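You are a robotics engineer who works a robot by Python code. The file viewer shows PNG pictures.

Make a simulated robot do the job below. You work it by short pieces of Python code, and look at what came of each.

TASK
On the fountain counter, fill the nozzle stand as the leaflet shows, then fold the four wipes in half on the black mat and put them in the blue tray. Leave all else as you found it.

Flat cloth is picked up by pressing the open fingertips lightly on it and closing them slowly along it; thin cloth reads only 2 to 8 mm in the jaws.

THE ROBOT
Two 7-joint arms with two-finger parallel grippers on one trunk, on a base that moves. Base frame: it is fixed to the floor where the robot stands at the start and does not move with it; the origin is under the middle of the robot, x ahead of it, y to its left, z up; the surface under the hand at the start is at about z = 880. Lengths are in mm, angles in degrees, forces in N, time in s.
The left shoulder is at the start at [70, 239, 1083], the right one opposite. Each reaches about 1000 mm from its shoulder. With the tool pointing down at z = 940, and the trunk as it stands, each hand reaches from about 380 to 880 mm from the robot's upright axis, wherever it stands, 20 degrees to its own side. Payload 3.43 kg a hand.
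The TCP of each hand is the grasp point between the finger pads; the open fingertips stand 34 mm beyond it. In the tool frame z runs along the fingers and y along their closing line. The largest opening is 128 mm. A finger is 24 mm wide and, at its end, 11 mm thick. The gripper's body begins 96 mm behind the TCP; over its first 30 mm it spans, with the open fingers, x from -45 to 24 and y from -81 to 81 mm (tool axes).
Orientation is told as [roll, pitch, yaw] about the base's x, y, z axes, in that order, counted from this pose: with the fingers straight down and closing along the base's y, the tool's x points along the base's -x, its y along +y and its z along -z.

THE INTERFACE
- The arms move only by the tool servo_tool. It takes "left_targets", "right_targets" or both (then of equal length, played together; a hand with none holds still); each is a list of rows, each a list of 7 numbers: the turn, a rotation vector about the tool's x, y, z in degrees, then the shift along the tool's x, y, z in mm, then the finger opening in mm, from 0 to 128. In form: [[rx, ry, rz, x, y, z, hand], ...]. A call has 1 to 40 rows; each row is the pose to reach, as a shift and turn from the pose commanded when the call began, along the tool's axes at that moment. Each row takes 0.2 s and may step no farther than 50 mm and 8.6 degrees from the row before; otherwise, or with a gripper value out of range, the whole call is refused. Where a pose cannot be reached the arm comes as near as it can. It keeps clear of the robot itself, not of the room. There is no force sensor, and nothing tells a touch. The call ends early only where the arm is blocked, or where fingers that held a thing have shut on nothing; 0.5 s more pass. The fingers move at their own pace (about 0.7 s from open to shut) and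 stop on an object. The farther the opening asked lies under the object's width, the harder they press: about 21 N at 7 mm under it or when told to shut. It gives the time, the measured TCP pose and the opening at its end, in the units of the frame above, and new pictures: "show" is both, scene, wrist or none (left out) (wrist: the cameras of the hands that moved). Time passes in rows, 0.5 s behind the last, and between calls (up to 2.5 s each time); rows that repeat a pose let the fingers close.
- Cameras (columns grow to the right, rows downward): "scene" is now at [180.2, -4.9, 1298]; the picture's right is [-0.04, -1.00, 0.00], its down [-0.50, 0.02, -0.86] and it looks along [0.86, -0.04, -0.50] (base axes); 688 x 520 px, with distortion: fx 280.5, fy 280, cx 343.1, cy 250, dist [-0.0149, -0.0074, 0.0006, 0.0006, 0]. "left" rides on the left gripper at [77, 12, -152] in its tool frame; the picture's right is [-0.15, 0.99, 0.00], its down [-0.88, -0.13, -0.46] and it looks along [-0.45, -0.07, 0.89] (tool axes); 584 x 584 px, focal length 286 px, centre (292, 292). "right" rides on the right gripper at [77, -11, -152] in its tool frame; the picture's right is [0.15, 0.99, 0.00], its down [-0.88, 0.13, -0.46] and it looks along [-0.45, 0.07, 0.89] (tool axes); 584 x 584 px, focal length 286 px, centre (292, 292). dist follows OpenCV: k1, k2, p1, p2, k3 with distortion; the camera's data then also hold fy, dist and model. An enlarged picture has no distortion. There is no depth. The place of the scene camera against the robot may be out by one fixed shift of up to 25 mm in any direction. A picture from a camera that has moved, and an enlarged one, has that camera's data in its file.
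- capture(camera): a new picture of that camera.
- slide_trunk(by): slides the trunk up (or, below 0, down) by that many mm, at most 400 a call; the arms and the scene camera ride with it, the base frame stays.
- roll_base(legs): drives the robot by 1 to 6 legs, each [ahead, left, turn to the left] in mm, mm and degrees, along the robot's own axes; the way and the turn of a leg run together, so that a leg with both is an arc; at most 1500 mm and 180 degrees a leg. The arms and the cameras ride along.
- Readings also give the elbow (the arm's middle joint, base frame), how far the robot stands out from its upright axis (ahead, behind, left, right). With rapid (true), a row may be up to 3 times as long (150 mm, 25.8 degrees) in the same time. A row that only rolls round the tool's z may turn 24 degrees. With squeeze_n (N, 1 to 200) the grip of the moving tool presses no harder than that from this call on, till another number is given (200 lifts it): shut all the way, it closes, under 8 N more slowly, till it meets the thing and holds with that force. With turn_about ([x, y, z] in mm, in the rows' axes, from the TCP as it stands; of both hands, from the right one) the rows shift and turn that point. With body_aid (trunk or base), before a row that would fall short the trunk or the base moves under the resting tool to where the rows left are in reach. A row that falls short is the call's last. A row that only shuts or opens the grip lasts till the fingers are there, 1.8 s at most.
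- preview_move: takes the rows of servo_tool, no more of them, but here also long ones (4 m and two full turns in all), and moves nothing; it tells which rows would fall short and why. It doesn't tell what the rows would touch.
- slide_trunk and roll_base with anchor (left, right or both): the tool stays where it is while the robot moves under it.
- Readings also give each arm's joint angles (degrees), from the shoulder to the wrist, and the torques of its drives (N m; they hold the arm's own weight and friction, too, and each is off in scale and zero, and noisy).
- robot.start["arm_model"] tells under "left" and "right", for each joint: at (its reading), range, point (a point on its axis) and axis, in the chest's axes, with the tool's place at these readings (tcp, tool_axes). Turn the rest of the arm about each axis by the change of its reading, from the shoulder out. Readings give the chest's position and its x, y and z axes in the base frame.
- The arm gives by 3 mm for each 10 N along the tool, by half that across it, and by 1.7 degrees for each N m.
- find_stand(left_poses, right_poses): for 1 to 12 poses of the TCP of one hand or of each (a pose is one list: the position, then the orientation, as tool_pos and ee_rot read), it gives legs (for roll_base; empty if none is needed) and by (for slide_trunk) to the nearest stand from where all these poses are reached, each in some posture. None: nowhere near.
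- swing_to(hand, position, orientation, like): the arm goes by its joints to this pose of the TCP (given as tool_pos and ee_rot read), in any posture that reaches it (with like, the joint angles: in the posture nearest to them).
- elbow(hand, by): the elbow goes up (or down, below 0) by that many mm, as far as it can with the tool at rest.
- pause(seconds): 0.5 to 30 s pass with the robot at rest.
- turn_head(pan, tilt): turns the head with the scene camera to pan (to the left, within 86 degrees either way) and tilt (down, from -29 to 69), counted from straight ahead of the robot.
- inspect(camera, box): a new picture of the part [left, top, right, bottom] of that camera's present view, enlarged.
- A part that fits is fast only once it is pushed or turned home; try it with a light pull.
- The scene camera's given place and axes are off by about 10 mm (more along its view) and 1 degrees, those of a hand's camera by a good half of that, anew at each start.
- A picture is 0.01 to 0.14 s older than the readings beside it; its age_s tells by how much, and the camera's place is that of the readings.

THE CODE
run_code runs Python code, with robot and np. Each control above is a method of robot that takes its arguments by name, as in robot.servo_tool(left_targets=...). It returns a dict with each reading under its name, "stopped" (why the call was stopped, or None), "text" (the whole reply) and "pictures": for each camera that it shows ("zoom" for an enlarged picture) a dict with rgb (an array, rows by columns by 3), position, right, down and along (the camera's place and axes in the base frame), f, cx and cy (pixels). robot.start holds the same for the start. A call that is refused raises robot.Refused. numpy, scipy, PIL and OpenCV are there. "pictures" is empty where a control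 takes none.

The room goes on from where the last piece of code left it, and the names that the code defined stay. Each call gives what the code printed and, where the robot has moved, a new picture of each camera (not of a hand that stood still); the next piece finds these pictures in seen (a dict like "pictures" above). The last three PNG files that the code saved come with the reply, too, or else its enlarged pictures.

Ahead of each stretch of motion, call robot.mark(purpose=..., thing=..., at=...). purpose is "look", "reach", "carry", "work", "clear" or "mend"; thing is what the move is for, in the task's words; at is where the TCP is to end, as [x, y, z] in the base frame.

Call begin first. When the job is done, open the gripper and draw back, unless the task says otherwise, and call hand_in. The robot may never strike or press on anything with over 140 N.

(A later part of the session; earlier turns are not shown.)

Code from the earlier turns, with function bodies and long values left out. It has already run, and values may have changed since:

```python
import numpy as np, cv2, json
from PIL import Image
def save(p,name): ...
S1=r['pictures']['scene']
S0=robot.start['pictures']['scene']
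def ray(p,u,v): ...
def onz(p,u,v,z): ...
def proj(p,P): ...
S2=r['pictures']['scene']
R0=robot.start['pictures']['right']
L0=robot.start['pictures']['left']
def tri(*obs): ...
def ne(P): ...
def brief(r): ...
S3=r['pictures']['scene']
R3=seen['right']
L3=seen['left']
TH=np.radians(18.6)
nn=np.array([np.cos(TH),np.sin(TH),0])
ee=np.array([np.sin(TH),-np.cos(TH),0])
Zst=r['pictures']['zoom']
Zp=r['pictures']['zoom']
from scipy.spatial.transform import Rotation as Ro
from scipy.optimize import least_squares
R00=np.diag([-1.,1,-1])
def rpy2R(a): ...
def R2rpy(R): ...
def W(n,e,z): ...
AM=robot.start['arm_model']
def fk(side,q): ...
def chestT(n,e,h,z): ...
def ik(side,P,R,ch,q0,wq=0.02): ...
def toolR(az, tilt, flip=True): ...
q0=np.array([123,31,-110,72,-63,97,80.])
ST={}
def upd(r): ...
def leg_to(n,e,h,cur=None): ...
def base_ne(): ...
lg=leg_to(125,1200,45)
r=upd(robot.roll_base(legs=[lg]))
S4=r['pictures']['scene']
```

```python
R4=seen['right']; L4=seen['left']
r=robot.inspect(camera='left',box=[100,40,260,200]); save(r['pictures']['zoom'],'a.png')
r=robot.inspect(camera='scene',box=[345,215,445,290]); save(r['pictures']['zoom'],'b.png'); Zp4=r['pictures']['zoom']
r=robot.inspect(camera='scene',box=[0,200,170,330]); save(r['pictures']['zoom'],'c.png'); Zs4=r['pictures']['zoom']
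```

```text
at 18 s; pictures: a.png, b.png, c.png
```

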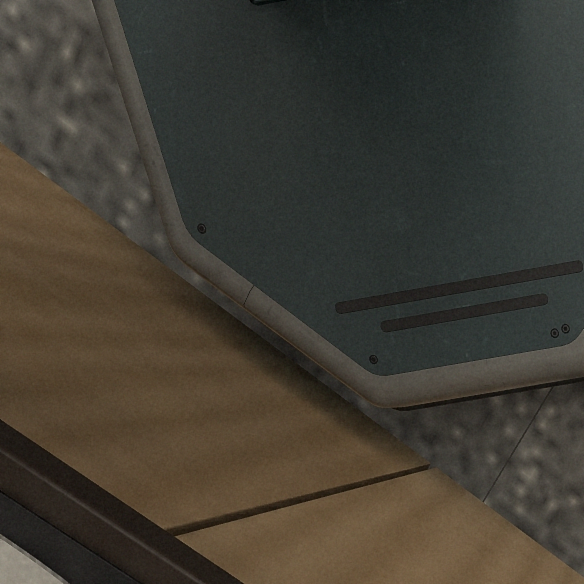

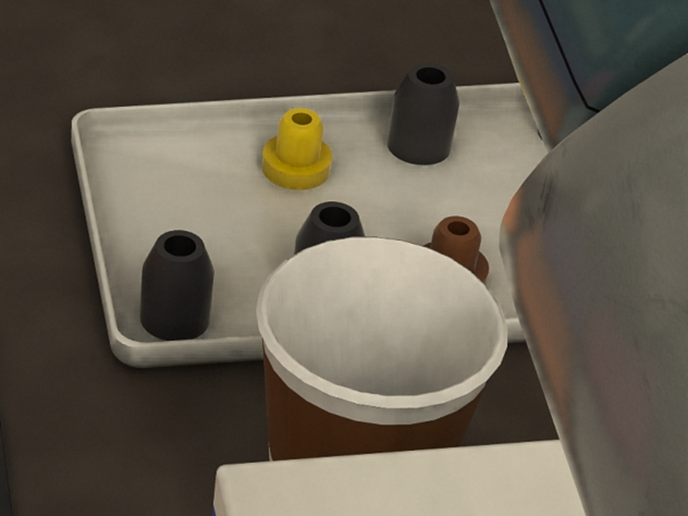

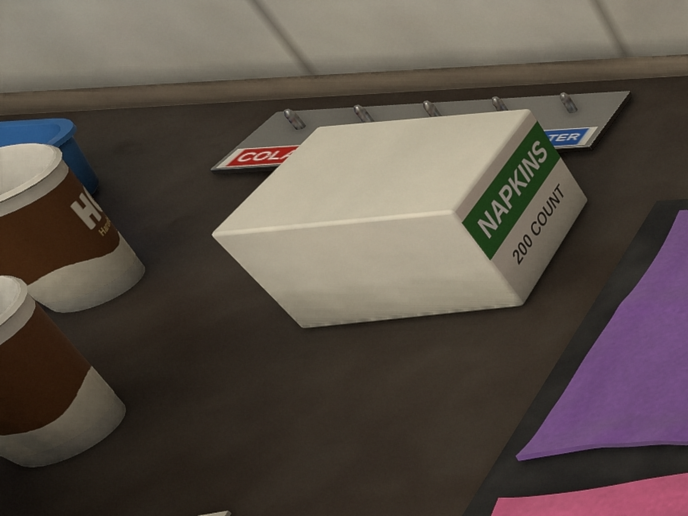

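```python
V=dict(S0=S0,S1=S1,S2=S2,S3=S3,S4=S4,R0=R0,R3=R3,R4=R4,L0=L0,L3=L3,L4=L4)
obs={
'pinkFL':dict(S0=(553,291),S1=(334,286),S3=(540,350),S4=(58,449),R0=(115,157),R3=(214,23),R4=(516,185),L3=(7,269),L4=(281,298)),
'pinkBL':dict(S0=(472,240),S3=(496,266),S4=(121,329),R0=(188,330),R3=(212,196),R4=(397,263),L3=(64,364),L4=(222,369)),
'pinkBR':dict(S3=(582,264),S4=(225,321),R3=(78,180),R4=(329,161)),
'pinkFR':dict(S0=(616,266),S3=(649,346),S4=(196,438),R4=(462,55),L4=(178,237)),
'purpBL':dict(S3=(466,208),S4=(167,252),R3=(208,319),R4=(288,327)),
'purpBR':dict(S3=(537,208),S4=(246,249),R3=(98,305),R4=(218,245)),
'purpFL':dict(S3=(489,257),S4=(126,319),R3=(213,212),R4=(384,272)),
'purpFR':dict(S3=(575,260),S4=(225,315),R3=(82,193),R4=(323,171)),
'oranBL':dict(S3=(542,207),S4=(255,247),R3=(89,304),R4=(210,237)),
'oranBR':dict(S3=(616,207),S4=(332,242),R4=(106,126)),
'oranFL':dict(S3=(588,259),S4=(241,313),R3=(63,188),R4=(309,153)),
'oranFR':dict(S3=(666,255),S4=(339,304),R4=(209,7)),
'whitBL':dict(S3=(594,263),S4=(242,318),R3=(57,178),R4=(315,144),L4=(113,311)),
'whitFL':dict(S3=(661,344),S4=(209,433),R4=(454,42),L4=(167,231)),
'whitFR':dict(S4=(346,429),L4=(40,141),S0=(675,247)),
'leafBR':dict(S3=(459,323),R3=(305,97),S0=(473,292),R0=(254,193),S1=(274,312),L3=(91,290),R4=(504,269)),
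'leafTR':dict(S3=(463,193),R3=(311,228),S0=(447,155)),
'leafTL':dict(S3=(259,209),S0=(253,191),S2=(656,256)),
'leafBL':dict(S3=(277,344),S0=(301,366),L3=(273,241),L0=(206,291),S1=(76,512)),
'dispFL':dict(S3=(178,339),S0=(148,405),L0=(357,229),S2=(429,388)),
'dispFR':dict(S3=(246,341),S0=(254,377),L0=(252,273),S2=(534,447),L3=(310,240)),
}
def corr(p,c):
    # c: 3 rot (deg) + 3 shift (mm) in the camera's own axes
    B=np.stack([p['right'],p['down'],p['along']],1)
    U,_,Vt=np.linalg.svd(B); B=U@Vt
    B2=B@Ro.from_rotvec(np.radians(c[:3])).as_matrix()
    q=dict(p); q['position']=np.array(p['position'])+B@c[3:]; q['right'],q['down'],q['along']=B2.T
    return q
names=list(obs); X0=np.array([tri(*[(V[k],*uv) for k,uv in obs[n].items()])[0] for n in names])
def resid(x):
    C={'S':x[:6],'R':x[6:12],'L':x[12:18]}; X=x[18:].reshape(-1,3)
    Vc={k:corr(p,C[k[0]]) for k,p in V.items()}; o=[]
    for n,P in zip(names,X):
        for k,uv in obs[n].items(): o+=list(proj(Vc[k],P)[0]-uv)
    o+=list(x[:3]/1)+list(x[3:6]/15)+list(x[6:9]/.6)+list(x[9:12]/5)+list(x[12:15]/.6)+list(x[15:18]/5)
    return np.array(o)
s=least_squares(resid,np.r_[np.zeros(18),X0.ravel()],loss='soft_l1')
np.set_printoptions(precision=2)
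print(s.x[:18].reshape(3,6), np.sqrt(np.mean(s.fun**2)))
CAL={'scene':s.x[:6],'right':s.x[6:12],'left':s.x[12:18]}
np.set_printoptions(precision=1)
i=0
for n,P in zip(names,s.x[18:].reshape(-1,3)):
    k=len(obs[n]); print(n,ne(P),np.abs(s.fun[i:i+2*k]).reshape(-1,2).max(1)); i+=2*k
```

```text
[[ -0.84  -0.49   0.7   -4.71   0.84  -4.49]
 [  0.05  -0.65   0.29   0.22   4.19 -12.23]
 [ -0.07   0.05   0.16   2.04   3.45 -10.38]] 0.8605504532800906
pinkFL [455.  663.2 889.8] [1.  1.  0.8 0.7 0.7 0.7 1.3 1.9 0.5]
pinkBL [707.  661.7 894.7] [0.2 0.9 0.1 0.1 0.5 0.5 1.7 1.8]
pinkBR [712.2 910.  891.4] [0.6 0.5 0.8 0.2]
pinkFR [461.7 912.  890.8] [1.1 1.  1.1 0.3 0.9]
purpBL [987.8 667.4 893.4] [0.2 0.7 0.5 0.8]
purpBR [982.  915.6 894.5] [0.3 0.5 0.5 0.4]
purpFL [737.8 658.1 893.2] [1.  0.1 0.5 0.2]
purpFR [731.2 904.1 891.3] [0.9 0.5 2.7 0.8]
oranBL [985.7 938.2 892. ] [1.  0.9 0.4 0.6]
oranBR [ 986.7 1186.8  896.5] [5.  0.3 1. ]
oranFL [733.2 942.9 889.4] [0.3 0.2 0.2 0.3]
oranFR [ 739.7 1191.2  890.4] [1.3 0.4 0.2]
whitBL [716.1 949.5 890.3] [0.2 0.4 0.2 1.  2.2]
whitFL [465.5 935.2 892.4] [3.7 0.2 1.  0.1]
whitFR [ 453.6 1183.2  889.6] [0.3 0.2 1. ]
leafBR [527.3 508.1 886.2] [0.4 1.6 1.7 0.6 1.5 0.8 0.6]
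leafTR [ 676.4  489.8 1156.7] [3.7 0.3 1.1]
leafTL [ 627.1   72.4 1147.8] [0.3 1.4 0.4]
leafBL [478.3  89.7 887.5] [0.7 1.4 0.3 0.5 0.2]
dispFL [ 494.3 -142.6  886.8] [1.7 0.7 0.4 0.1]
dispFR [486.5  14.8 886.4] [0.5 0.2 0.6 0.5 0.2]
at 18 s; pictures: none, as the robot has not moved
```

```python
def cS(p): return corr(p,CAL['scene'])
def cR(p): return corr(p,CAL['right'])
def cL(p): return corr(p,CAL['left'])
def T(*o):
    X,res=tri(*o); return ne(X),res
a=cS(Zst); b=cS(Zs4)
for (u,v),(u2,v2) in zip([(43,163),(223,160),(403,157),(586,154)],[(287,110),(357,106),(426,102),(495,98)]): print('peg',T((a,u,v),(b,u2,v2)))
print('peg base',T((a,223,216),(b,367,124)), ne(onz(b,572,111,890)))
print('box TBL',T((a,584,178),(b,317,127)))
for nme,(u,v) in dict(FLb=(303,327),FRb=(522,305),BRb=(587,199),standFL=(211,169),standBR=(631,92),standBL=(276,112),standFR=(591,148),cup2=(92,275),cup1=(55,425)).items(): print(nme,ne(onz(b,u,v,886)))
print('box TFL',T((b,213,235),(cR(R3),321,308)),'TFR',T((b,456,212),(cR(R3),240,305)))
a=cS(Zp); b=cS(Zp4)
print('yellow',T((a,456,206),(b,302,118)),'noz1',T((a,494,292),(b,180,245)),'noz2',T((a,604,276),(b,335,216)),'noz3',T((a,568,176),(b,431,75)))
print('cup rim',ne(onz(b,382,325,995)),ne(onz(b,382,238,995)),ne(onz(b,258,318,995)),ne(onz(b,507,335,995)))
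for nme,(u,v) in dict(lidFLb=(383,371),lidBLb=(375,333)).items(): print(nme,ne(onz(cS(S4),u,v,886)))
for z in (980,1000,1020): print(ne(onz(cS(S4),376,282,z)))
```

```text
peg (array([1150.3,  256.8,  910.6]), array([0.3, 0.3]))
peg (array([1151.3,  318.4,  910.2]), array([0.2, 0.2]))
peg (array([1152.1,  380. ,  910. ]), array([0.1, 0.1]))
peg (array([1152.3,  442.5,  910. ]), array([0., 0.]))
peg base (array([1147.2,  318.8,  891.5]), array([0.7, 0.7])) [1152.8  503.1  890. ]
box TBL (array([1011.6,  414.6,  982.1]), array([0.7, 0.7]))
FLb [884.2 423.4 886. ]
FRb [892.2 581.2 886. ]
BRb [1020.1  573.8  886. ]
standFL [1098.2  208.5  886. ]
standBR [1186.4  542.6  886. ]
standBL [1186.7  207.4  886. ]
standFR [1095.7  544.   886. ]
cup2 [961.2 211.9 886. ]
cup1 [802.8 309.4 886. ]
box TFL (array([873.3, 430.1, 985.8]), array([5.2, 5.2])) TFR (array([888.9, 584.2, 982.1]), array([3.1, 3.1]))
yellow (array([ 994.8, 1373.9,  914.4]), array([0.4, 0.4])) noz1 (array([ 895.1, 1298.8,  927.7]), array([0.3, 0.3])) noz2 (array([ 909.8, 1369.5,  926. ]), array([0., 0.])) noz3 (array([1007. , 1437.7,  925.7]), array([0.6, 0.6]))
cup rim [ 769.5 1347.7  995. ] [ 816.1 1359.   995. ] [ 777.4 1304.4  995. ] [ 760.2 1390.5  995. ]
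lidFLb [ 555.8 1271.7  886. ]
lidBLb [ 648.3 1270.4  886. ]
[ 724.3 1279.9  980. ]
[ 706.4 1275.4 1000. ]
[ 688.4 1271.  1020. ]
at 18 s; pictures: none, as the robot has not moved
```

```python
from scipy.spatial.transform import Slerp
def pose(side): return np.array(ST[side+'_tool_pos']),rpy2R(ST[side+'_ee_rot'])
def torows(P0,R0_,traj):
    return [[*map(float,np.degrees(Ro.from_matrix(R0_.T@R).as_rotvec())),*map(float,R0_.T@(P-P0)),float(o)] for P,R,o in traj]
def resample(dense,vmax=45,wmax=8.0,ease=True,nmin=1):
    # dense: list of (P,R,o); returns rows evenly spread with eased ends
    c=[0]
    for (p,r,_),(p2,r2,_) in zip(dense[:-1],dense[1:]):
        c.append(c[-1]+max(np.linalg.norm(p2-p)/vmax,np.degrees(Ro.from_matrix(r.T@r2).magnitude())/wmax,1e-6))
    c=np.array(c); L=c[-1]
    N=max(nmin,int(np.ceil(L+(1.5 if ease and L>1.5 else 0))))
    w=np.ones(N)
    if ease and N>=4: w[0]=0.5; w[-1]=0.3; w[-2]=0.7
    s_=np.cumsum(w)/w.sum()*L
    sl=Slerp(c,Ro.from_matrix([d[1] for d in dense])); Ps=np.array([d[0] for d in dense]); os_=[d[2] for d in dense]
    return [(np.array([np.interp(t,c,Ps[:,k]) for k in range(3)]),sl(min(t,L)).as_matrix(),np.interp(t,c,os_)) for t in s_]
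def smooth(t): return t*t*(3-2*t)
def check(side,traj,q=None,verbose=True):
    q=np.array(ST[side+'_joint angles']) if q is None else q
    ch=(np.array(ST['chest position']),np.array(ST['chest axes']).T)
    for i,(P,R,o) in enumerate(traj):
        q,err,pts=ik(side,P,R,ch,q)
        if verbose and (i%4==0 or i==len(traj)-1): print(i,ne(P),round(err,1),q,'el',ne(pts[3]),'wr',ne(pts[5]))
    return q
FT=34.0
def tcp_from_tip(tip,R): return tip-R[:,2]*FT
robot.mark(purpose='reach',thing='red diffuser',at=list(W(930,1470,1050)))
r=upd(robot.slide_trunk(by=45)); brief(r)
P0,Rr0=pose('right'); Rt=toolR(0,25); P1=tcp_from_tip(W(945,1470,1020),Rt)
az0=ST['right_ee_rot'][2]-np.degrees(TH)
dense=[]
for t in np.linspace(0,1,80):
    yaw=az0+(-180-az0)*t
    R=Ro.from_euler('z',np.degrees(TH),degrees=True).as_matrix()@Ro.from_euler('y',-25*smooth(t),degrees=True).as_matrix()@Ro.from_euler('z',yaw,degrees=True).as_matrix()@R00
    P=P0+(P1-P0)*t; P[2]=P0[2]+(P1[2]-P0[2])*t**1.6
    dense.append((P,R,128+(44-128)*t))
traj=resample(dense); print(len(traj)); check('right',traj)
rows=torows(P0,Rr0,traj)
print(robot.preview_move(right_targets=rows)['text'])
```

```text
t 19.1 stopped None
  left [497.5, -657.4, 1336.5] [0.0, 0.1, 63.9] 128.0 J [127.3, 47.3, -87.7, 127.0, 128.2, -97.6, 82.9] elb [174.0, -579.0, 1510.0]
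  right [1042.9, -601.8, 1340.6] [0.0, 0.1, 63.8] 128.0 J [123.6, 31.4, -109.9, 71.9, -62.9, 97.6, -142.6] elb [1077.0, -938.0, 1520.0]
  base [511.7, -1098.8, 64.1] chest [513.4, -1095.2, 1317.7] out [740.0, 300.0, 600.0, 520.0] head [-50.1, 40.0]
30
0 [ 798.8  913.  1340.1] 0.0 [ 123.8   32.3 -110.7   72.4  -62.9   97.3 -139.2] el [ 723.9 1237.7 1518.7] wr [ 798.8  912.9 1576.2]
4 [ 817.8  993.1 1325.3] 0.0 [ 129.3   42.3 -116.8   84.3  -64.    94.3 -108. ] el [ 733.2 1319.6 1519.6] wr [ 810.9  993.  1561.3]
8 [ 836.6 1072.7 1298.5] 0.0 [ 135.1   52.4 -123.3   95.4  -69.3   91.5  -77. ] el [ 732.8 1399.7 1505.7] wr [ 814.6 1072.7 1533.6]
12 [ 855.4 1151.9 1263. ] 0.0 [ 140.5   63.5 -129.1  105.2  -78.5   90.5  -46.6] el [ 725.2 1477.4 1469.7] wr [ 813.6 1151.9 1495.3]
16 [ 874.1 1231.  1219.9] 0.0 [ 144.6   76.8 -132.6  112.7  -90.8   92.5  -18.5] el [ 708.4 1550.3 1404. ] wr [ 811.4 1231.1 1447.5]
20 [ 892.8 1310.3 1169.9] 0.0 [ 146.4   92.2 -132.5  116.7 -104.5   96.1    4.4] el [ 674.6 1609.2 1312. ] wr [ 811.5 1310.3 1391.5]
24 [ 911.7 1389.9 1113.5] 0.0 [ 146.3  107.1 -130.1  115.9 -116.9   96.1   22.1] el [ 622.4 1644.5 1221.4] wr [ 817.  1390.  1329.7]
28 [ 929.2 1464.  1055.7] 0.0 [ 147.6  118.4 -128.5  109.9 -124.9   92.6   36.3] el [ 574.3 1653.9 1154.4] wr [ 829.5 1464.  1269.7]
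29 [ 930.6 1470.  1050.8] 0.0 [ 147.9  119.1 -128.4  109.2 -125.3   92.3   37.4] el [ 571.1 1653.6 1149.7] wr [ 830.8 1470.  1264.7]
right hand would fall short: row 24, 25, 26, 27, 28, 29, 30 (row 24: joint 7 at its end (1 is at the shoulder); short by 13.0 mm and 173.0 degrees; another posture of the arm reaches the last pose; with body_aid the robot looks for a place from which the rows are in reach)
at 19 s; pictures: scene, right, left
```

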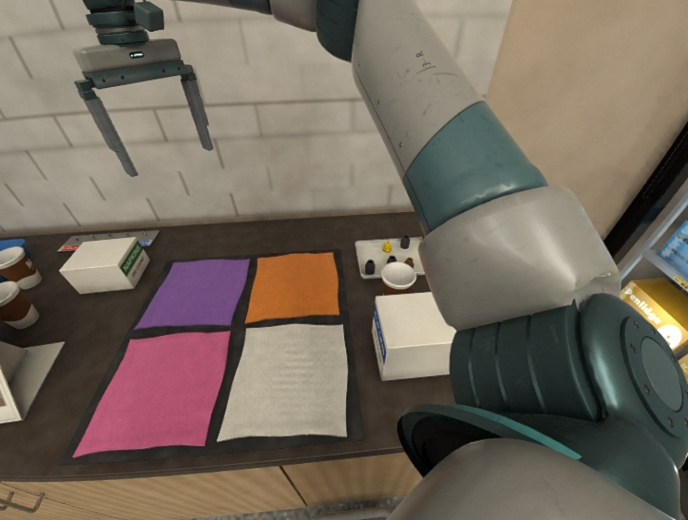

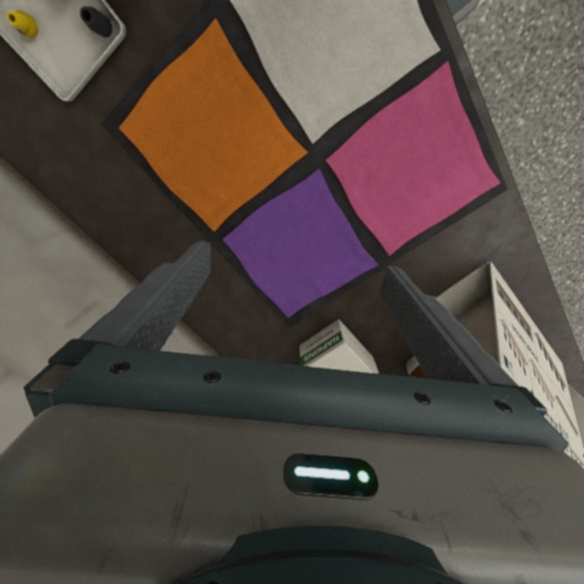

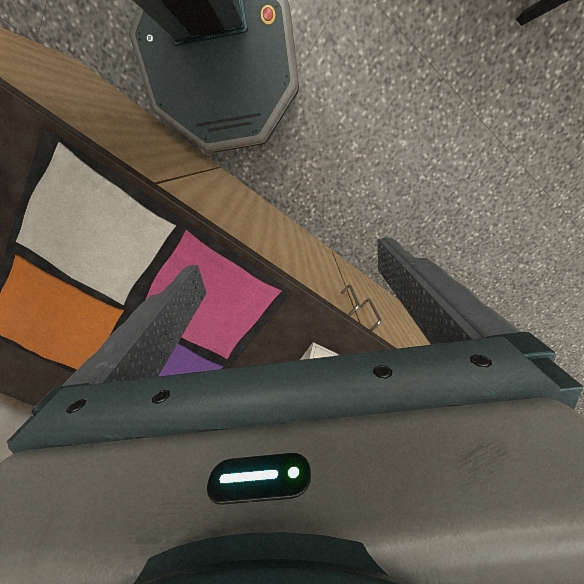

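```python
def torows(P0,R0_,traj):
    rows=[]; prev=np.zeros(3)
    for P,R,o in traj:
        v=np.degrees(Ro.from_matrix(R0_.T@R).as_rotvec()); a=np.linalg.norm(v)
        if a>1e-6:
            alt=v*(a-360)/a
            if np.linalg.norm(alt-prev)<np.linalg.norm(v-prev): v=alt
        prev=v; rows.append([*map(float,v),*map(float,R0_.T@(P-P0)),float(o)])
    return rows
rows=torows(P0,Rr0,traj)
pv=robot.preview_move(right_targets=rows)['text']; print(pv)
if 'short' not in pv:
    r=upd(robot.servo_tool(right_targets=rows,show='both')); brief(r); print(ne(pose('right')[0]),ne(np.array(ST['right_elbow'])))
    R5=r['pictures']['right']
```

```text
every row is in reach
t 26.2 stopped None
  left [498.9, -658.4, 1337.1] [0.0, 0.1, 63.9] 128.0 J [127.1, 47.2, -87.9, 126.7, 128.0, -97.7, 82.6] elb [174.0, -579.0, 1509.0]
  right [1351.2, -1097.5, 1051.7] [-0.1, 25.0, -161.3] 43.8 J [137.5, 115.9, -124.2, 109.6, -121.6, 86.5, 41.1] elb [1071.0, -1404.0, 1186.0]
  base [511.7, -1098.8, 64.1] chest [513.8, -1098.4, 1317.7] out [440.0, 300.0, 600.0, 790.0] head [-50.1, 40.0]
[ 930.6 1471.2 1051.7] [ 567.2 1672.3 1186. ]
at 26 s; pictures: scene, right
```

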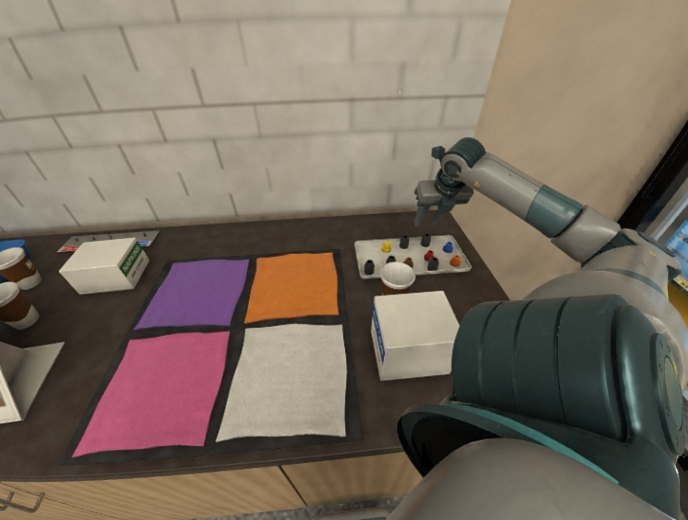

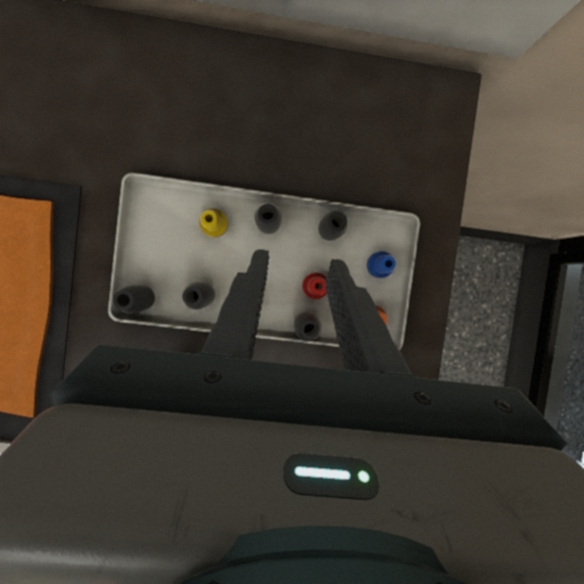

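```python
S5=seen['scene']
r=robot.inspect(camera='right',box=[240,190,410,360]); save(r['pictures']['zoom'],'a.png'); ZR5=r['pictures']['zoom']
r=robot.inspect(camera='right',box=[100,170,270,340]); save(r['pictures']['zoom'],'b.png'); ZR5b=r['pictures']['zoom']
r=robot.inspect(camera='scene',box=[350,190,480,290]); save(r['pictures']['zoom'],'c.png'); ZS5=r['pictures']['zoom']
for p in (R5,ZR5,ZS5): print({k:v for k,v in p.items() if k!='rgb'})
```

```text
{'position': array([ 1352.4, -1085.3,  1222.6]), 'right': array([ 0.4, -0.9,  0.1]), 'down': array([-0.9, -0.4,  0. ]), 'along': array([-0. , -0.1, -1. ]), 'f': 286.2, 'cx': 292.0, 'cy': 292.0, 'age_s': 0.032}
{'position': array([ 1352.4, -1085.3,  1222.6]), 'right': array([ 0.4, -0.9,  0.1]), 'down': array([-0.9, -0.4,  0. ]), 'along': array([-0. , -0.1, -1. ]), 'f': 983.1, 'cx': 178.6, 'cy': 350.4, 'age_s': 0.032}
{'position': array([  648.5, -1025.6,  1512.1]), 'right': array([ 0.2, -1. ,  0. ]), 'down': array([-0.6, -0.2, -0.8]), 'along': array([ 0.7,  0.2, -0.6]), 'f': 1439.4, 'cx': -26.5, 'cy': 309.8, 'age_s': 0.034}
at 26 s; pictures: a.png, b.png, c.png
```

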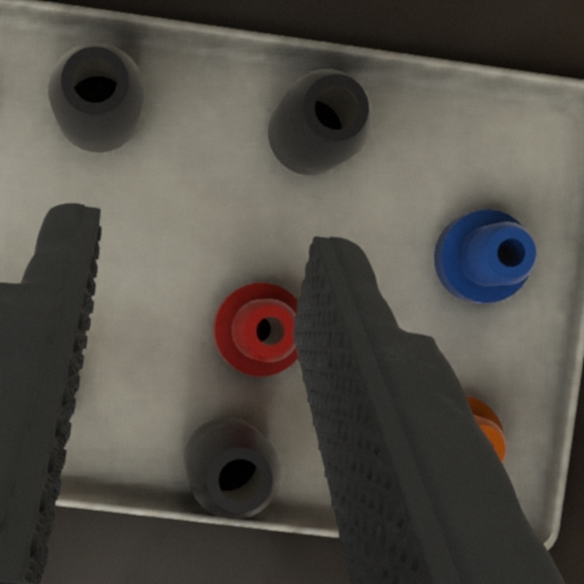

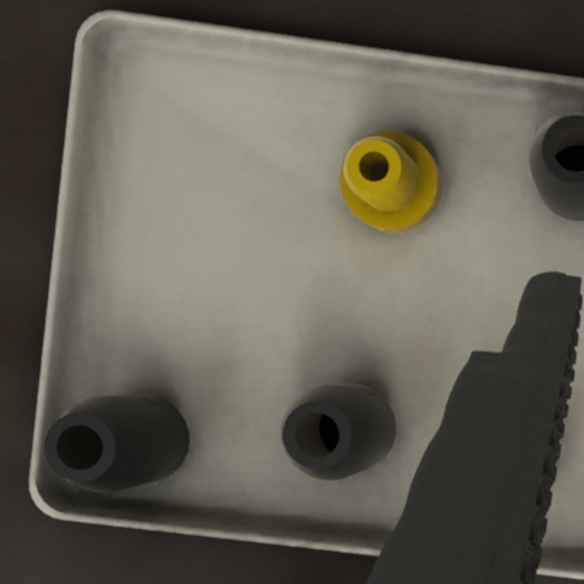

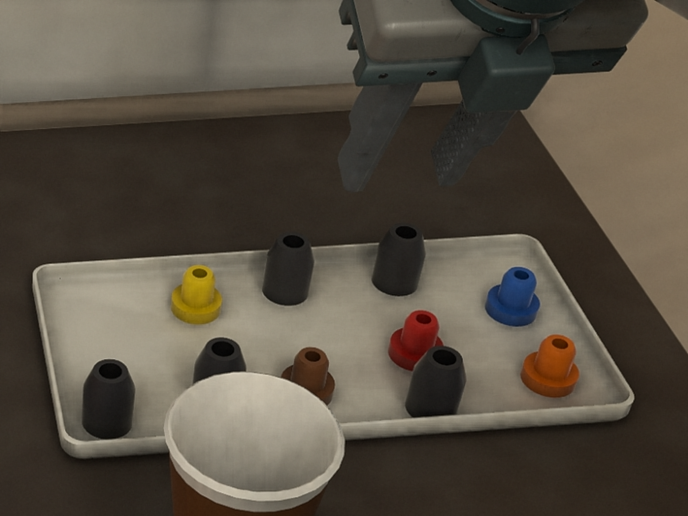

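```python
from scipy.ndimage import map_coordinates, gaussian_filter
def fit_circle(p,C,r,band=1.5,arc=None,iters=3,fixr=False,sig=1.0,ret=False,axis=None):
    img=gaussian_filter(p['rgb'].astype(float),(sig,sig,0)); C=np.array(C,float)
    ang=np.radians(np.arange(0,360,4.0)) if arc is None else np.radians(np.concatenate([np.arange(a,b,3.0) for a,b in arc]))
    u1,u2=nn,ee   # angle 0 = toward the wall, 90 = right
    if axis is not None:
        u1=nn-axis*(nn@axis); u1/=np.linalg.norm(u1); u2=np.cross(u1,axis)
    D=np.outer(np.cos(ang),u1)+np.outer(np.sin(ang),u2)
    for it in range(iters):
        rr=r+np.linspace(-band,band,61)
        P=C+D[:,None,:]*rr[None,:,None]
        uv=proj(p,P.reshape(-1,3))
        prof=np.stack([map_coordinates(img[...,k],[uv[:,1],uv[:,0]],order=1,mode='nearest') for k in range(3)],-1).reshape(len(ang),61,3)
        g=np.linalg.norm(np.gradient(prof,axis=1),axis=2); g=gaussian_filter(g,(0,1.5))
        j=g[:,2:-2].argmax(1)+2; re=rr[j]; xy=np.c_[np.cos(ang),np.sin(ang)]*re[:,None]
        f=lambda x: np.linalg.norm(xy-x[:2],axis=1)-(r if fixr else x[2])
        s_=least_squares(f,[0,0,r],loss='cauchy',f_scale=0.12)
        C=C+u1*s_.x[0]+u2*s_.x[1]; r=r if fixr else s_.x[2]
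        band=max(0.7,band*0.7)
    return C,r,np.median(np.abs(s_.fun))
def draw_circ(img,p,C,r,col=(0,255,0)):
    a=np.radians(np.arange(0,360,10)); uv=proj(p,C+r*(np.outer(np.cos(a),nn)+np.outer(np.sin(a),ee)))
    for u,v in uv: cv2.circle(img,(int(round(u)),int(round(v))),0,col,-1)
seedS=dict(yellow=(199,273),blue=(519,274),red=(423,319),brown=(313,356),orange=(559,344),k1=(110,371),k2=(222,349),k3=(446,357),k4=(293,241),k5=(405,232))
seedR=dict(yellow=(ZR5b,373,166),blue=(ZR5,510,253),red=(ZR5,270,331),k1=(ZR5b,79,448),k2=(ZR5b,318,434),k3=(ZR5,242,483),k4=(ZR5,96,79),k5=(ZR5,338,100))
PART={}
for k,(u,v) in seedS.items():
    if k in seedR:
        p,a,b=seedR[k]; X,res=tri((cS(ZS5),u,v),(cR(p),a,b))
        C,rad,q=fit_circle(cR(p),X,7.3 if k[0]=='k' else 4.2,band=1.2)
        print(k,ne(X),res,'fit',ne(C),round(rad,2),round(q,2)); PART[k]=X
    else:
        PART[k]=onz(cS(ZS5),u,v,914); print(k,ne(PART[k]))
r=robot.inspect(camera='scene',box=[400,165,480,235]); save(r['pictures']['zoom'],'a.png'); ZF=r['pictures']['zoom']
r=robot.inspect(camera='right',box=[240,230,360,350]); save(r['pictures']['zoom'],'b.png'); ZF2=r['pictures']['zoom']
r=robot.inspect(camera='scene',box=[415,235,475,280]); save(r['pictures']['zoom'],'c.png'); ZS5b=r['pictures']['zoom']
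P,R=pose('right')
for sy in(-1,1):
    for x in(-12,-6,0,6,12): print(sy,x,proj(cR(ZF2),P+R@np.array([x,sy*21.9,34])),proj(ZF2,P+R@np.array([x,sy*21.9,34])),proj(cS(ZF),P+R@np.array([x,sy*21.9,34])))
```

```text
yellow [ 990.3 1374.2  916.4] [2.2 2.2] fit [ 989.1 1376.3  916.4] 4.62 0.04
blue [ 967.  1577.7  919.4] [1.9 1.9] fit [ 966.8 1579.9  919.4] 4.54 0.04
red [ 931.9 1503.5  917.5] [1.9 1.9] fit [ 931.4 1505.4  917.5] 4.53 0.05
brown [ 909.6 1426.3  914. ]
orange [ 905.2 1578.7  914. ]
k1 [ 891.3 1299.8  928.8] [2.4 2.4] fit [ 890.6 1300.   928.8] 8.73 0.45
k2 [ 904.6 1370.   928.1] [2.6 2.6] fit [ 904.6 1370.6  928.1] 8.63 0.28
k3 [ 883.7 1499.3  930.3] [2. 2.] fit [ 883.9 1500.2  930.3] 6.63 0.08
k4 [1002.3 1437.9  928.6] [2.3 2.3] fit [1001.3 1437.7  928.6] 8.57 0.23
k5 [1006.2 1513.6  927.8] [1.9 1.9] fit [1006.  1513.5  927.8] 7.43 0.42
-1 -12 [[119.6 223.2]] [[ 96.7 244.8]] [[191.5 463. ]]
-1 -6 [[123.3 188. ]] [[100.7 207.8]] [[188.6 450.1]]
-1 0 [[127.  151.9]] [[104.7 169.7]] [[185.8 437.2]]
-1 6 [[130.8 114.9]] [[108.9 130.7]] [[183.  424.4]]
-1 12 [[134.7  76.9]] [[113.1  90.5]] [[180.1 411.7]]
1 -12 [[395.2 258.8]] [[388.4 283.8]] [[297.1 456.4]]
1 -6 [[402.2 224.5]] [[396.1 247.8]] [[293.9 443.5]]
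1 0 [[409.4 189.2]] [[404.  210.9]] [[290.8 430.7]]
1 6 [[416.8 153.1]] [[412.2 173. ]] [[287.6 417.9]]
1 12 [[424.3 116. ]] [[420.5 134. ]] [[284.5 405.3]]
at 26 s; pictures: a.png, b.png, c.png
```

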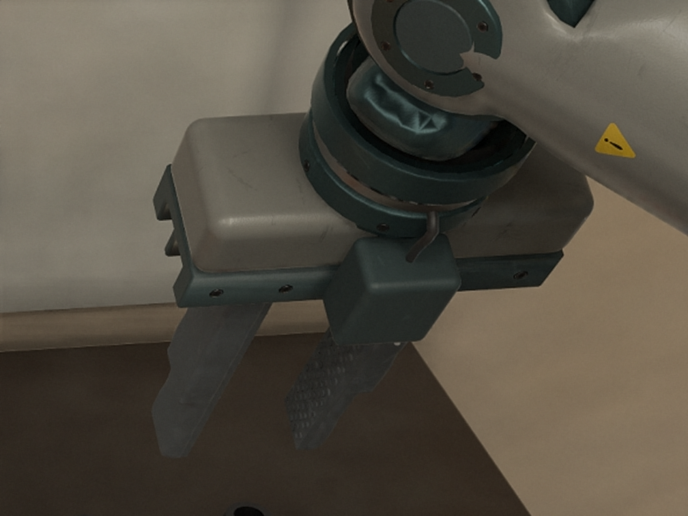

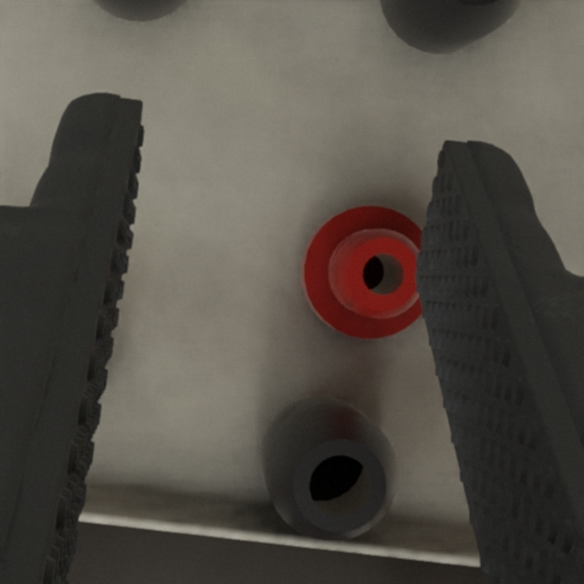

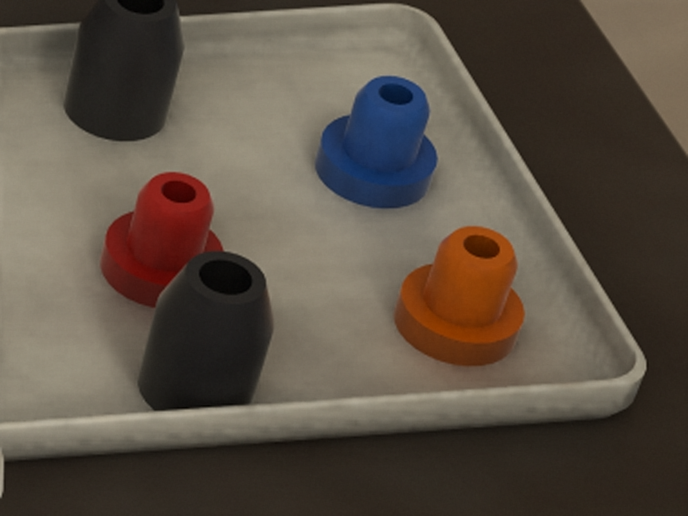

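```python
def crop(p,u,v,h=20,s=8,gain=1.3):
    u0,v0=int(u-h),int(v-h)
    im=cv2.copyMakeBorder(p['rgb'],100,100,100,100,cv2.BORDER_CONSTANT)[v0+100:v0+100+2*h,u0+100:u0+100+2*h]
    im=cv2.resize(im,None,fx=s,fy=s,interpolation=cv2.INTER_CUBIC)
    return np.clip(im*gain,0,255).astype(np.uint8),u0,v0
POSES={'S0':dict(left=([391.0,206.9,1101.9],[0,0,0]),right=([681.3,-258.7,1105.9],[0,0,-.1])),
'S2':dict(left=([391.2,207.1,1102.1],[0,.1,0])),
'S3':dict(left=([384.0,84.2,1291.9],[0,.1,18.8]),right=([808.7,-263.0,1295.3],[0,.1,18.7])),
'S4':dict(right=([1043.4,-602.3,1296.1],[0,0,63.8]))}
tiles=[]
for k,side,sy in [('S0','left',-1),('S0','right',1),('S2','left',1),('S2','left',-1),('S3','left',-1),('S3','left',1),('S3','right',1),('S3','right',-1),('S4','right',1),('S4','right',-1)]:
    P,a=POSES[k][side]; R=rpy2R(a); P=np.array(P)
    c=proj(cS(V[k]),P+R@np.array([0,sy*69.5,34]))[0]
    im,u0,v0=crop(V[k],*c,h=16,s=8)
    q=proj(cS(V[k]),[P+R@np.array([x,sy*y,34]) for x,y in[(-6,64),(6,64),(6,75),(-6,75)]])
    cv2.polylines(im,[((q-[u0,v0]+.5)*8).astype(np.int32)],True,(255,0,0),1)
    cv2.putText(im,f'{k}{side}{sy}',(2,12),0,.45,(0,255,0)); tiles.append(im); print(k,side,sy,c)
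Image.fromarray(np.vstack([np.hstack(tiles[:5]),np.hstack(tiles[5:])])).save('a.png')
t=[crop(R4,205,250,20,12,2)[0],crop(R4,392,272,20,12,2)[0]]; t2=[crop(R0,205,250,20,12,2)[0],crop(R0,392,272,20,12,2)[0]]
Image.fromarray(np.vstack([np.hstack(t),np.hstack(t2)])).save('b.png')
Image.fromarray(crop(ZF,250,400,120,4,2.2)[0]).save('c.png')
```

```text
S0 left -1 [210.8 335.4]
S0 right 1 [430.1 213.8]
S2 left 1 [439.  315.9]
S2 left -1 [556.3 390.3]
S3 left -1 [225.7 248.7]
S3 left 1 [103.9 250.3]
S3 right 1 [449.7 138.4]
S3 right -1 [524.6 137.9]
S4 right 1 [134.8 176. ]
S4 right -1 [209.4 150.4]
at 26 s; pictures: a.png, b.png, c.png
```

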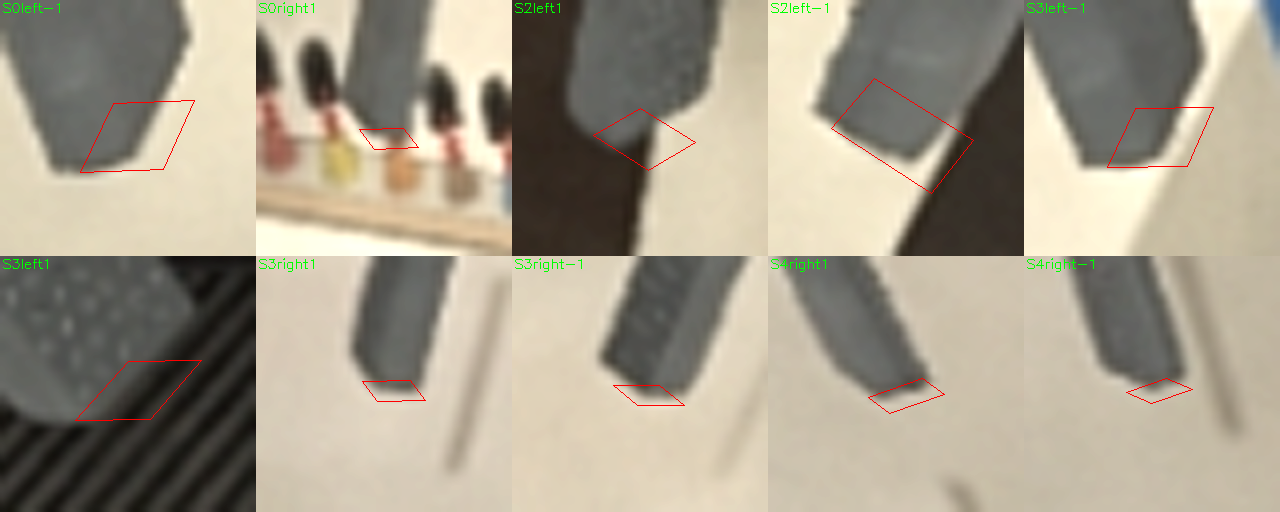

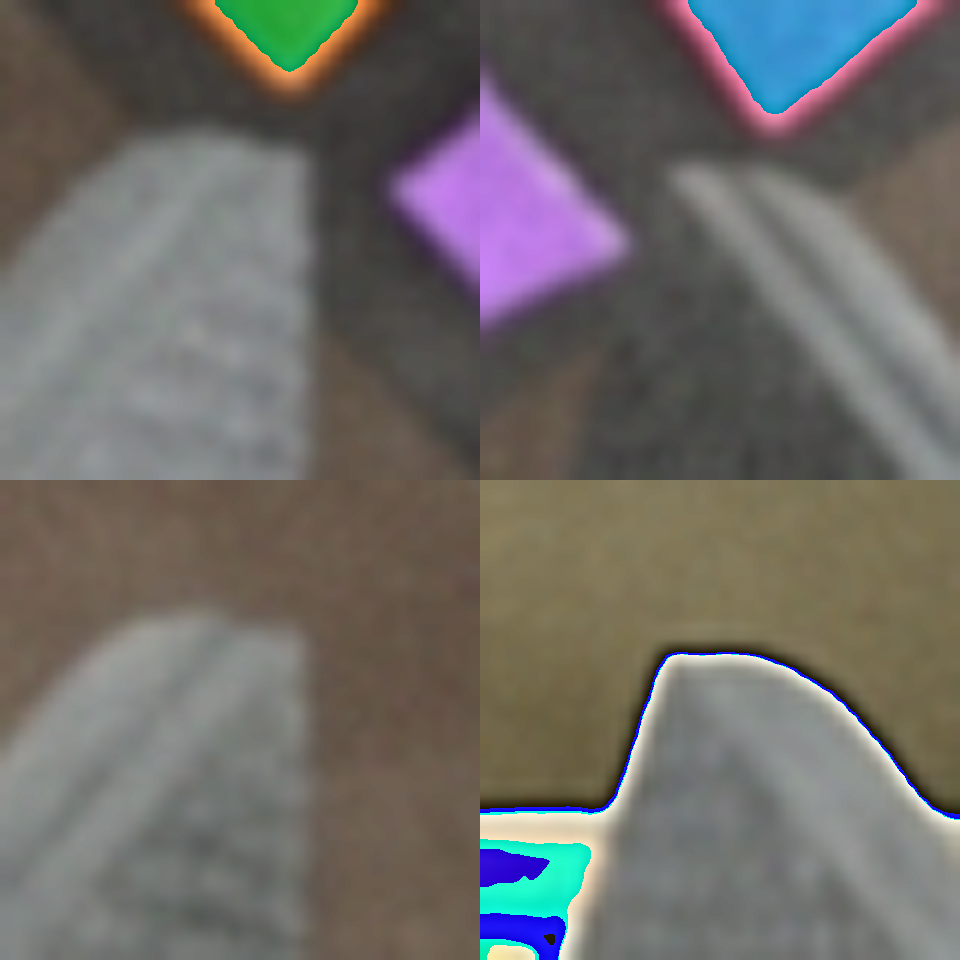

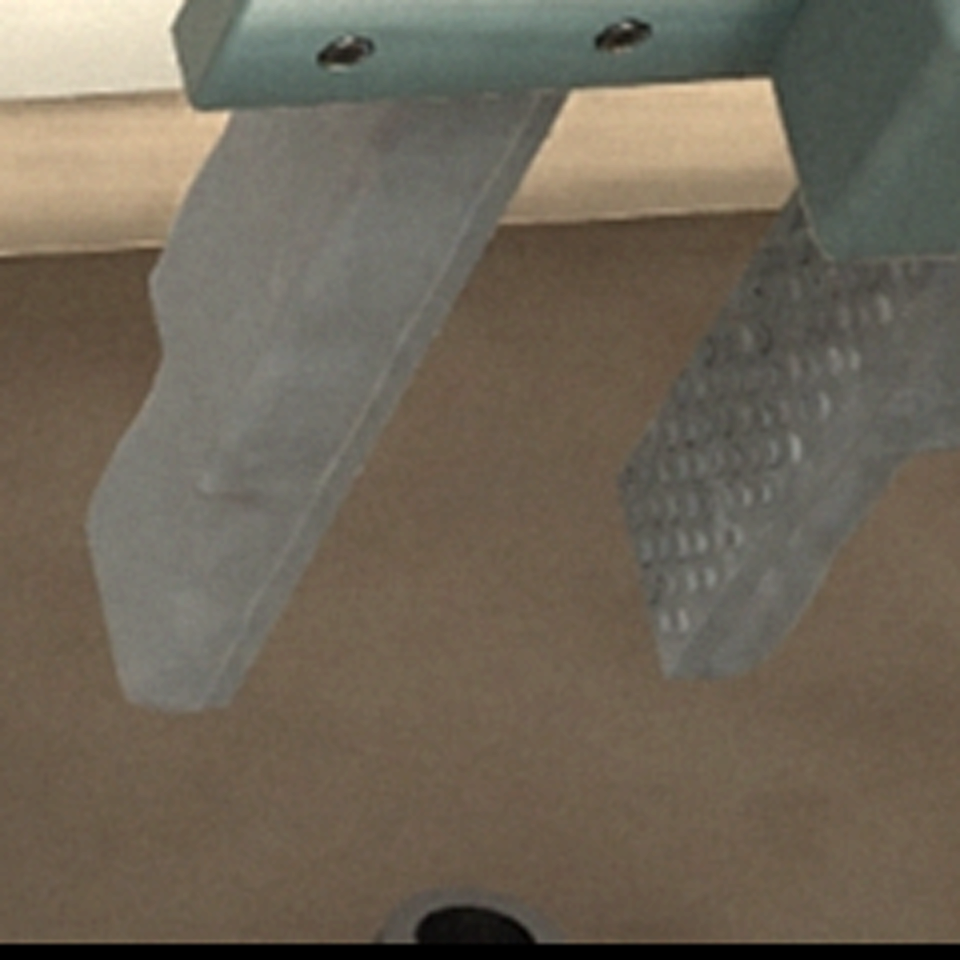

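```python
def tag(p,cam,st=None):
    st=st or ST; p['cam']=cam
    return p
for k,p in V.items(): p['cam']={'S':'scene','R':'right','L':'left'}[k[0]]
for p in(Zst,Zs4,Zp,Zp4,ZS5,ZS5b,ZF,S5): p['cam']='scene'
for p in(ZR5,ZR5b,ZF2,R5): p['cam']='right'
OBS={n:[(V[k],*uv,1.0) for k,uv in o.items()] for n,o in obs.items()}   # (picture,u,v,sigma px)
for i,((u,v),(u2,v2)) in enumerate(zip([(43,163),(223,160),(403,157),(586,154)],[(287,110),(357,106),(426,102),(495,98)])): OBS['peg%d'%i]=[(Zst,u,v,4),(Zs4,u2,v2,2.5)]
for k,(u,v) in seedS.items():
    if k in seedR: OBS[k]=[(ZS5,u,v,2),(*seedR[k],1.5)]
OBS['yellow']+=[(Zp,456,206,4),(Zp4,302,118,3)]; OBS['k1']+=[(Zp,494,292,4),(Zp4,180,245,3)]; OBS['k2']+=[(Zp,604,276,4),(Zp4,335,216,3)]; OBS['k4']+=[(Zp,568,176,4),(Zp4,431,75,3)]
P5,R5m=pose('right')
def toolpt(P,R,x,y,z): return np.array(P)+R@np.array([x,y,z])
FIX=[]  # (picture, P,R, x, side, opening, u,v, sigma)
FIX+=[(ZF2,P5,R5m,12,-1,43.8,143,101,1.5),(ZF2,P5,R5m,12,1,43.8,444,141,1.5)]
Pa,Ra=np.array([1043.4,-602.3,1296.1]),rpy2R([0,0,63.8])
FIX+=[(R4,Pa,Ra,12,-1,128,210.1,242.0,.5),(R4,Pa,Ra,12,1,128,387.1,265.8,.5)]
FIX+=[(ZF,P5,R5m,-12,1,43.8,297.5,449.5,2),(ZF,P5,R5m,12,1,43.8,284.5,400.8,2),(ZF,P5,R5m,-12,-1,43.8,187,456.5,2)]
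Pl,Rl=np.array([391.0,206.9,1101.9]),rpy2R([0,0,0])
FIX+=[(L0,Pl,Rl,12,-1,128,196.5,264.5,1),(L0,Pl,Rl,12,1,128,377,239,1)]
CI={'scene':0,'right':6,'left':12}
def BA(verbose=True,x0=None):
    names=list(OBS); X0=np.array([tri(*[(corr(p,CAL[p['cam']]),u,v) for p,u,v,_ in OBS[n]])[0] for n in names])
    def resid(x):
        X=x[19:].reshape(-1,3); o=[]; cache={}
        def cc(p):
            if id(p) not in cache: i=CI[p['cam']]; cache[id(p)]=corr(p,x[i:i+6])
            return cache[id(p)]
        for n,P in zip(names,X):
            for p,u,v,sg in OBS[n]: o+=list((proj(cc(p),P)[0]-(u,v))/sg)
        for p,P,R,xx,sy,op,u,v,sg in FIX: o+=list((proj(cc(p),toolpt(P,R,xx,sy*(op+x[18])/2,34))[0]-(u,v))/sg)
        o+=list(x[:3]/1)+list(x[3:6]/15)+list(x[6:9]/.6)+list(x[9:12]/7)+list(x[12:15]/.6)+list(x[15:18]/7)+[(x[18]-1.5)/1]
        return np.array(o)
    s=least_squares(resid,np.r_[CAL['scene'],CAL['right'],CAL['left'],1.5,X0.ravel()],loss='soft_l1',max_nfev=30)
    for k,i in CI.items(): CAL[k]=s.x[i:i+6]
    print(np.round(s.x[:18].reshape(3,6),2).tolist(),'d',s.x[18],'rms',np.sqrt(np.mean(s.fun**2)))
    i=0; out={}
    for n,P in zip(names,s.x[19:].reshape(-1,3)):
        k=len(OBS[n]); out[n]=P
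        if verbose: print(n,ne(P),np.abs(s.fun[i:i+2*k]).reshape(-1,2).max(1))
        i+=2*k
    print('fix',s.fun[i:i+2*len(FIX)])
    return out
PT=BA()
```

```text
[[-0.7, -0.44, 0.7, -4.46, 5.25, -3.28], [-0.18, -0.45, 0.33, -2.69, -0.22, -11.71], [0.13, -0.11, 0.18, 2.9, 3.46, -7.06]] d 1.6477485127089524 rms 0.8909419937228674
pinkFL [453.9 664.6 886.9] [0.9 1.1 1.1 1.  1.7 0.7 1.2 1.9 0.3]
pinkBL [706.1 663.  891.7] [0.2 0.8 0.1 0.2 0.6 0.4 1.4 1.9]
pinkBR [711.8 911.4 887.9] [0.9 0.7 0.6 0.3]
pinkFR [461.  913.5 887.7] [1.1 1.2 1.  0.1 1.3]
purpBL [987.6 668.5 891.1] [0.3 0.6 0.6 0.9]
purpBR [981.8 916.9 891.7] [0.6 0.6 0.4 0.3]
purpFL [737.2 659.2 890.3] [1.  0.2 0.7 0.2]
purpFR [730.8 905.4 888.3] [0.9 0.6 2.5 0.5]
oranBL [985.4 939.6 889.2] [1.1 0.8 0.6 0.4]
oranBR [ 986.5 1187.9  893.9] [5.5 0.4 1. ]
oranFL [732.8 944.3 885.9] [0.6 0.2 0.4 0.3]
oranFR [ 739.7 1192.6  887.8] [1.1 0.7 0. ]
whitBL [715.7 950.9 886.8] [0.5 0.4 0.4 1.  2.1]
whitFL [465.  936.5 889.3] [3.8 0.2 0.6 0.3]
whitFR [ 452.6 1183.9  887.9] [0.4 0.  0.7]
leafBR [525.7 508.7 883.6] [0.6 2.  2.  1.2 1.8 0.9 0.9]
leafTR [ 675.   491.5 1152.1] [2.9 0.2 1.9]
leafTL [ 626.1   73.  1144.5] [0.2 1.3 0.4]
leafBL [478.2  90.4 883.2] [0.8 1.3 0.5 0.6 0.3]
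dispFL [ 494.7 -142.3  882.7] [1.9 0.7 0.5 0.1]
dispFR [486.5  15.3 882.4] [0.6 0.2 0.5 0.8 0.2]
peg0 [1150.3  258.1  908.2] [0. 0.]
peg1 [1151.3  319.8  907.8] [0.  0.1]
peg2 [1151.9  381.4  907.7] [0.1 0.1]
peg3 [1152.1  443.9  907.8] [0.1 0.2]
yellow [ 992.1 1373.7  913.8] [0.2 0.1 0.2 0.4]
blue [ 969.9 1579.4  913.7] [0.3 0.1]
red [ 934.  1503.8  912.9] [0.1 0. ]
k1 [ 893.  1299.2  926.2] [0.2 0.  0.1 0.3]
k2 [ 906.3 1369.5  925. ] [0.3 0.2 0.6 0.4]
k3 [ 885.2 1499.5  925.8] [0.1 0. ]
k4 [1004.5 1437.7  925.1] [0.  0.1 0.4 0.2]
k5 [1009.3 1514.   922.9] [0.3 0.1]
fix [ 0.4 -1.1  0.6 -0.8 -2.5  5.2 -3.6  4.6 -0.2  0.3 -0.  -0.8  0.2  0.3
  0.2  0.4 -0.2 -0.2]
at 26 s; pictures: none, as the robot has not moved
```

```python
def camB(p):
    B=np.stack([p['right'],p['down'],p['along']],1); U,_,Vt=np.linalg.svd(B); return U@Vt
MOUNT={}
for side,p in(('right',R0),('left',L0)):
    P=np.array(robot.start[side+'_tool_pos']); R=rpy2R(robot.start[side+'_ee_rot'])
    MOUNT[side]=(R.T@(p['position']-P),R.T@camB(p)); print(side,np.round(MOUNT[side][0],2).tolist(),np.round(MOUNT[side][1].T,4).tolist())
print(np.round(R5m.T@(R5['position']-P5),2).tolist(),np.round((R5m.T@camB(R5)).T,4).tolist())
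def tool_of(p):
    t,M=MOUNT[p['cam']]; R=camB(p)@M.T; return np.array(p['position'])-R@t,R
MOUNT['right']=((MOUNT['right'][0]+R5m.T@(R5['position']-P5))/2,Ro.from_matrix([MOUNT['right'][1],R5m.T@camB(R5)]).mean().as_matrix())
print(tool_of(R4)[0],R2rpy(tool_of(R4)[1]))
for i in (0,1,2,3): FIX[i]=(FIX[i][0],*tool_of(FIX[i][0]),*FIX[i][3:])
FIX[2]=(*FIX[2][:6],210.6,242.5,.5); FIX[3]=(*FIX[3][:6],387.6,266.3,.5)
PT=BA(False)
for k in('red','blue','yellow','k1','k2','k3','k4','k5','peg0','peg3','leafBR'): print(k,ne(PT[k]))
def overlay(p,C,prof,name,s=1):
    img=cv2.resize(p['rgb'],None,fx=s,fy=s,interpolation=cv2.INTER_CUBIC); img=np.clip(img*1.3,0,255).astype(np.uint8)
    for Cc,pr in zip(C,prof):
        for dz,rad in pr:
            a=np.radians(np.arange(0,360,8)); uv=proj(p,Cc+[0,0,dz]+rad*(np.outer(np.cos(a),nn)+np.outer(np.sin(a),ee)))*s
            for u,v in uv: cv2.circle(img,(int(u),int(v)),1 if s>1 else 0,(0,255,0),-1)
    Image.fromarray(img).save(name)
DIF=[(0,4.5),(0,8),(-4,10),(-18,10),(-18,16),(-27,16)]; NOZ=[(0,7),(0,11),(-12,16),(-39,16)]
overlay(cS(ZS5b),[PT['red'],PT['blue'],PT['k5'],PT['k3']],[DIF,DIF,NOZ,NOZ],'a.png',2)
overlay(cR(ZR5),[PT['red'],PT['blue'],PT['k5'],PT['k3']],[DIF,DIF,NOZ,NOZ],'b.png',2)
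```

```text
right [78.18, -11.94, -152.2] [[0.1467, 0.9892, -0.0011], [-0.8812, 0.1301, -0.4545], [-0.4495, 0.0676, 0.8907]]
left [77.4, 12.1, -152.4] [[-0.1461, 0.9893, -0.0004], [-0.8815, -0.1303, -0.4539], [-0.4491, -0.0659, 0.8911]]
[76.8, -11.44, -152.73] [[0.1462, 0.9892, 0.0014], [-0.8802, 0.1308, -0.4562], [-0.4515, 0.0655, 0.8899]]
[1042.1 -602.4 1296.1] [ 0.1 -0.  63.8]
[[-0.74, -0.41, 0.7, -4.72, 4.82, -3.22], [-0.05, -0.46, 0.34, -2.68, 1.03, -11.35], [0.13, -0.11, 0.18, 2.91, 3.48, -7.09]] d 1.6530907121268081 rms 0.748151869568386
fix [-0.1 -0.3  0.3 -0.1 -0.2  0.6 -0.6  0.2 -0.3  0.2 -0.2 -1.   0.1  0.1
  0.2  0.3 -0.2 -0.3]
red [ 933.5 1503.8  913.1]
blue [ 969.3 1579.2  914. ]
yellow [ 991.6 1373.8  913.9]
k1 [ 892.5 1299.5  926.2]
k2 [ 905.8 1369.7  925.2]
k3 [ 884.7 1499.4  926.1]
k4 [1003.9 1437.8  925.2]
k5 [1008.6 1514.   923.2]
peg0 [1150.5  258.4  907.6]
peg3 [1152.2  444.2  907.4]
leafBR [525.9 508.9 883.5]
at 26 s; pictures: a.png, b.png
```

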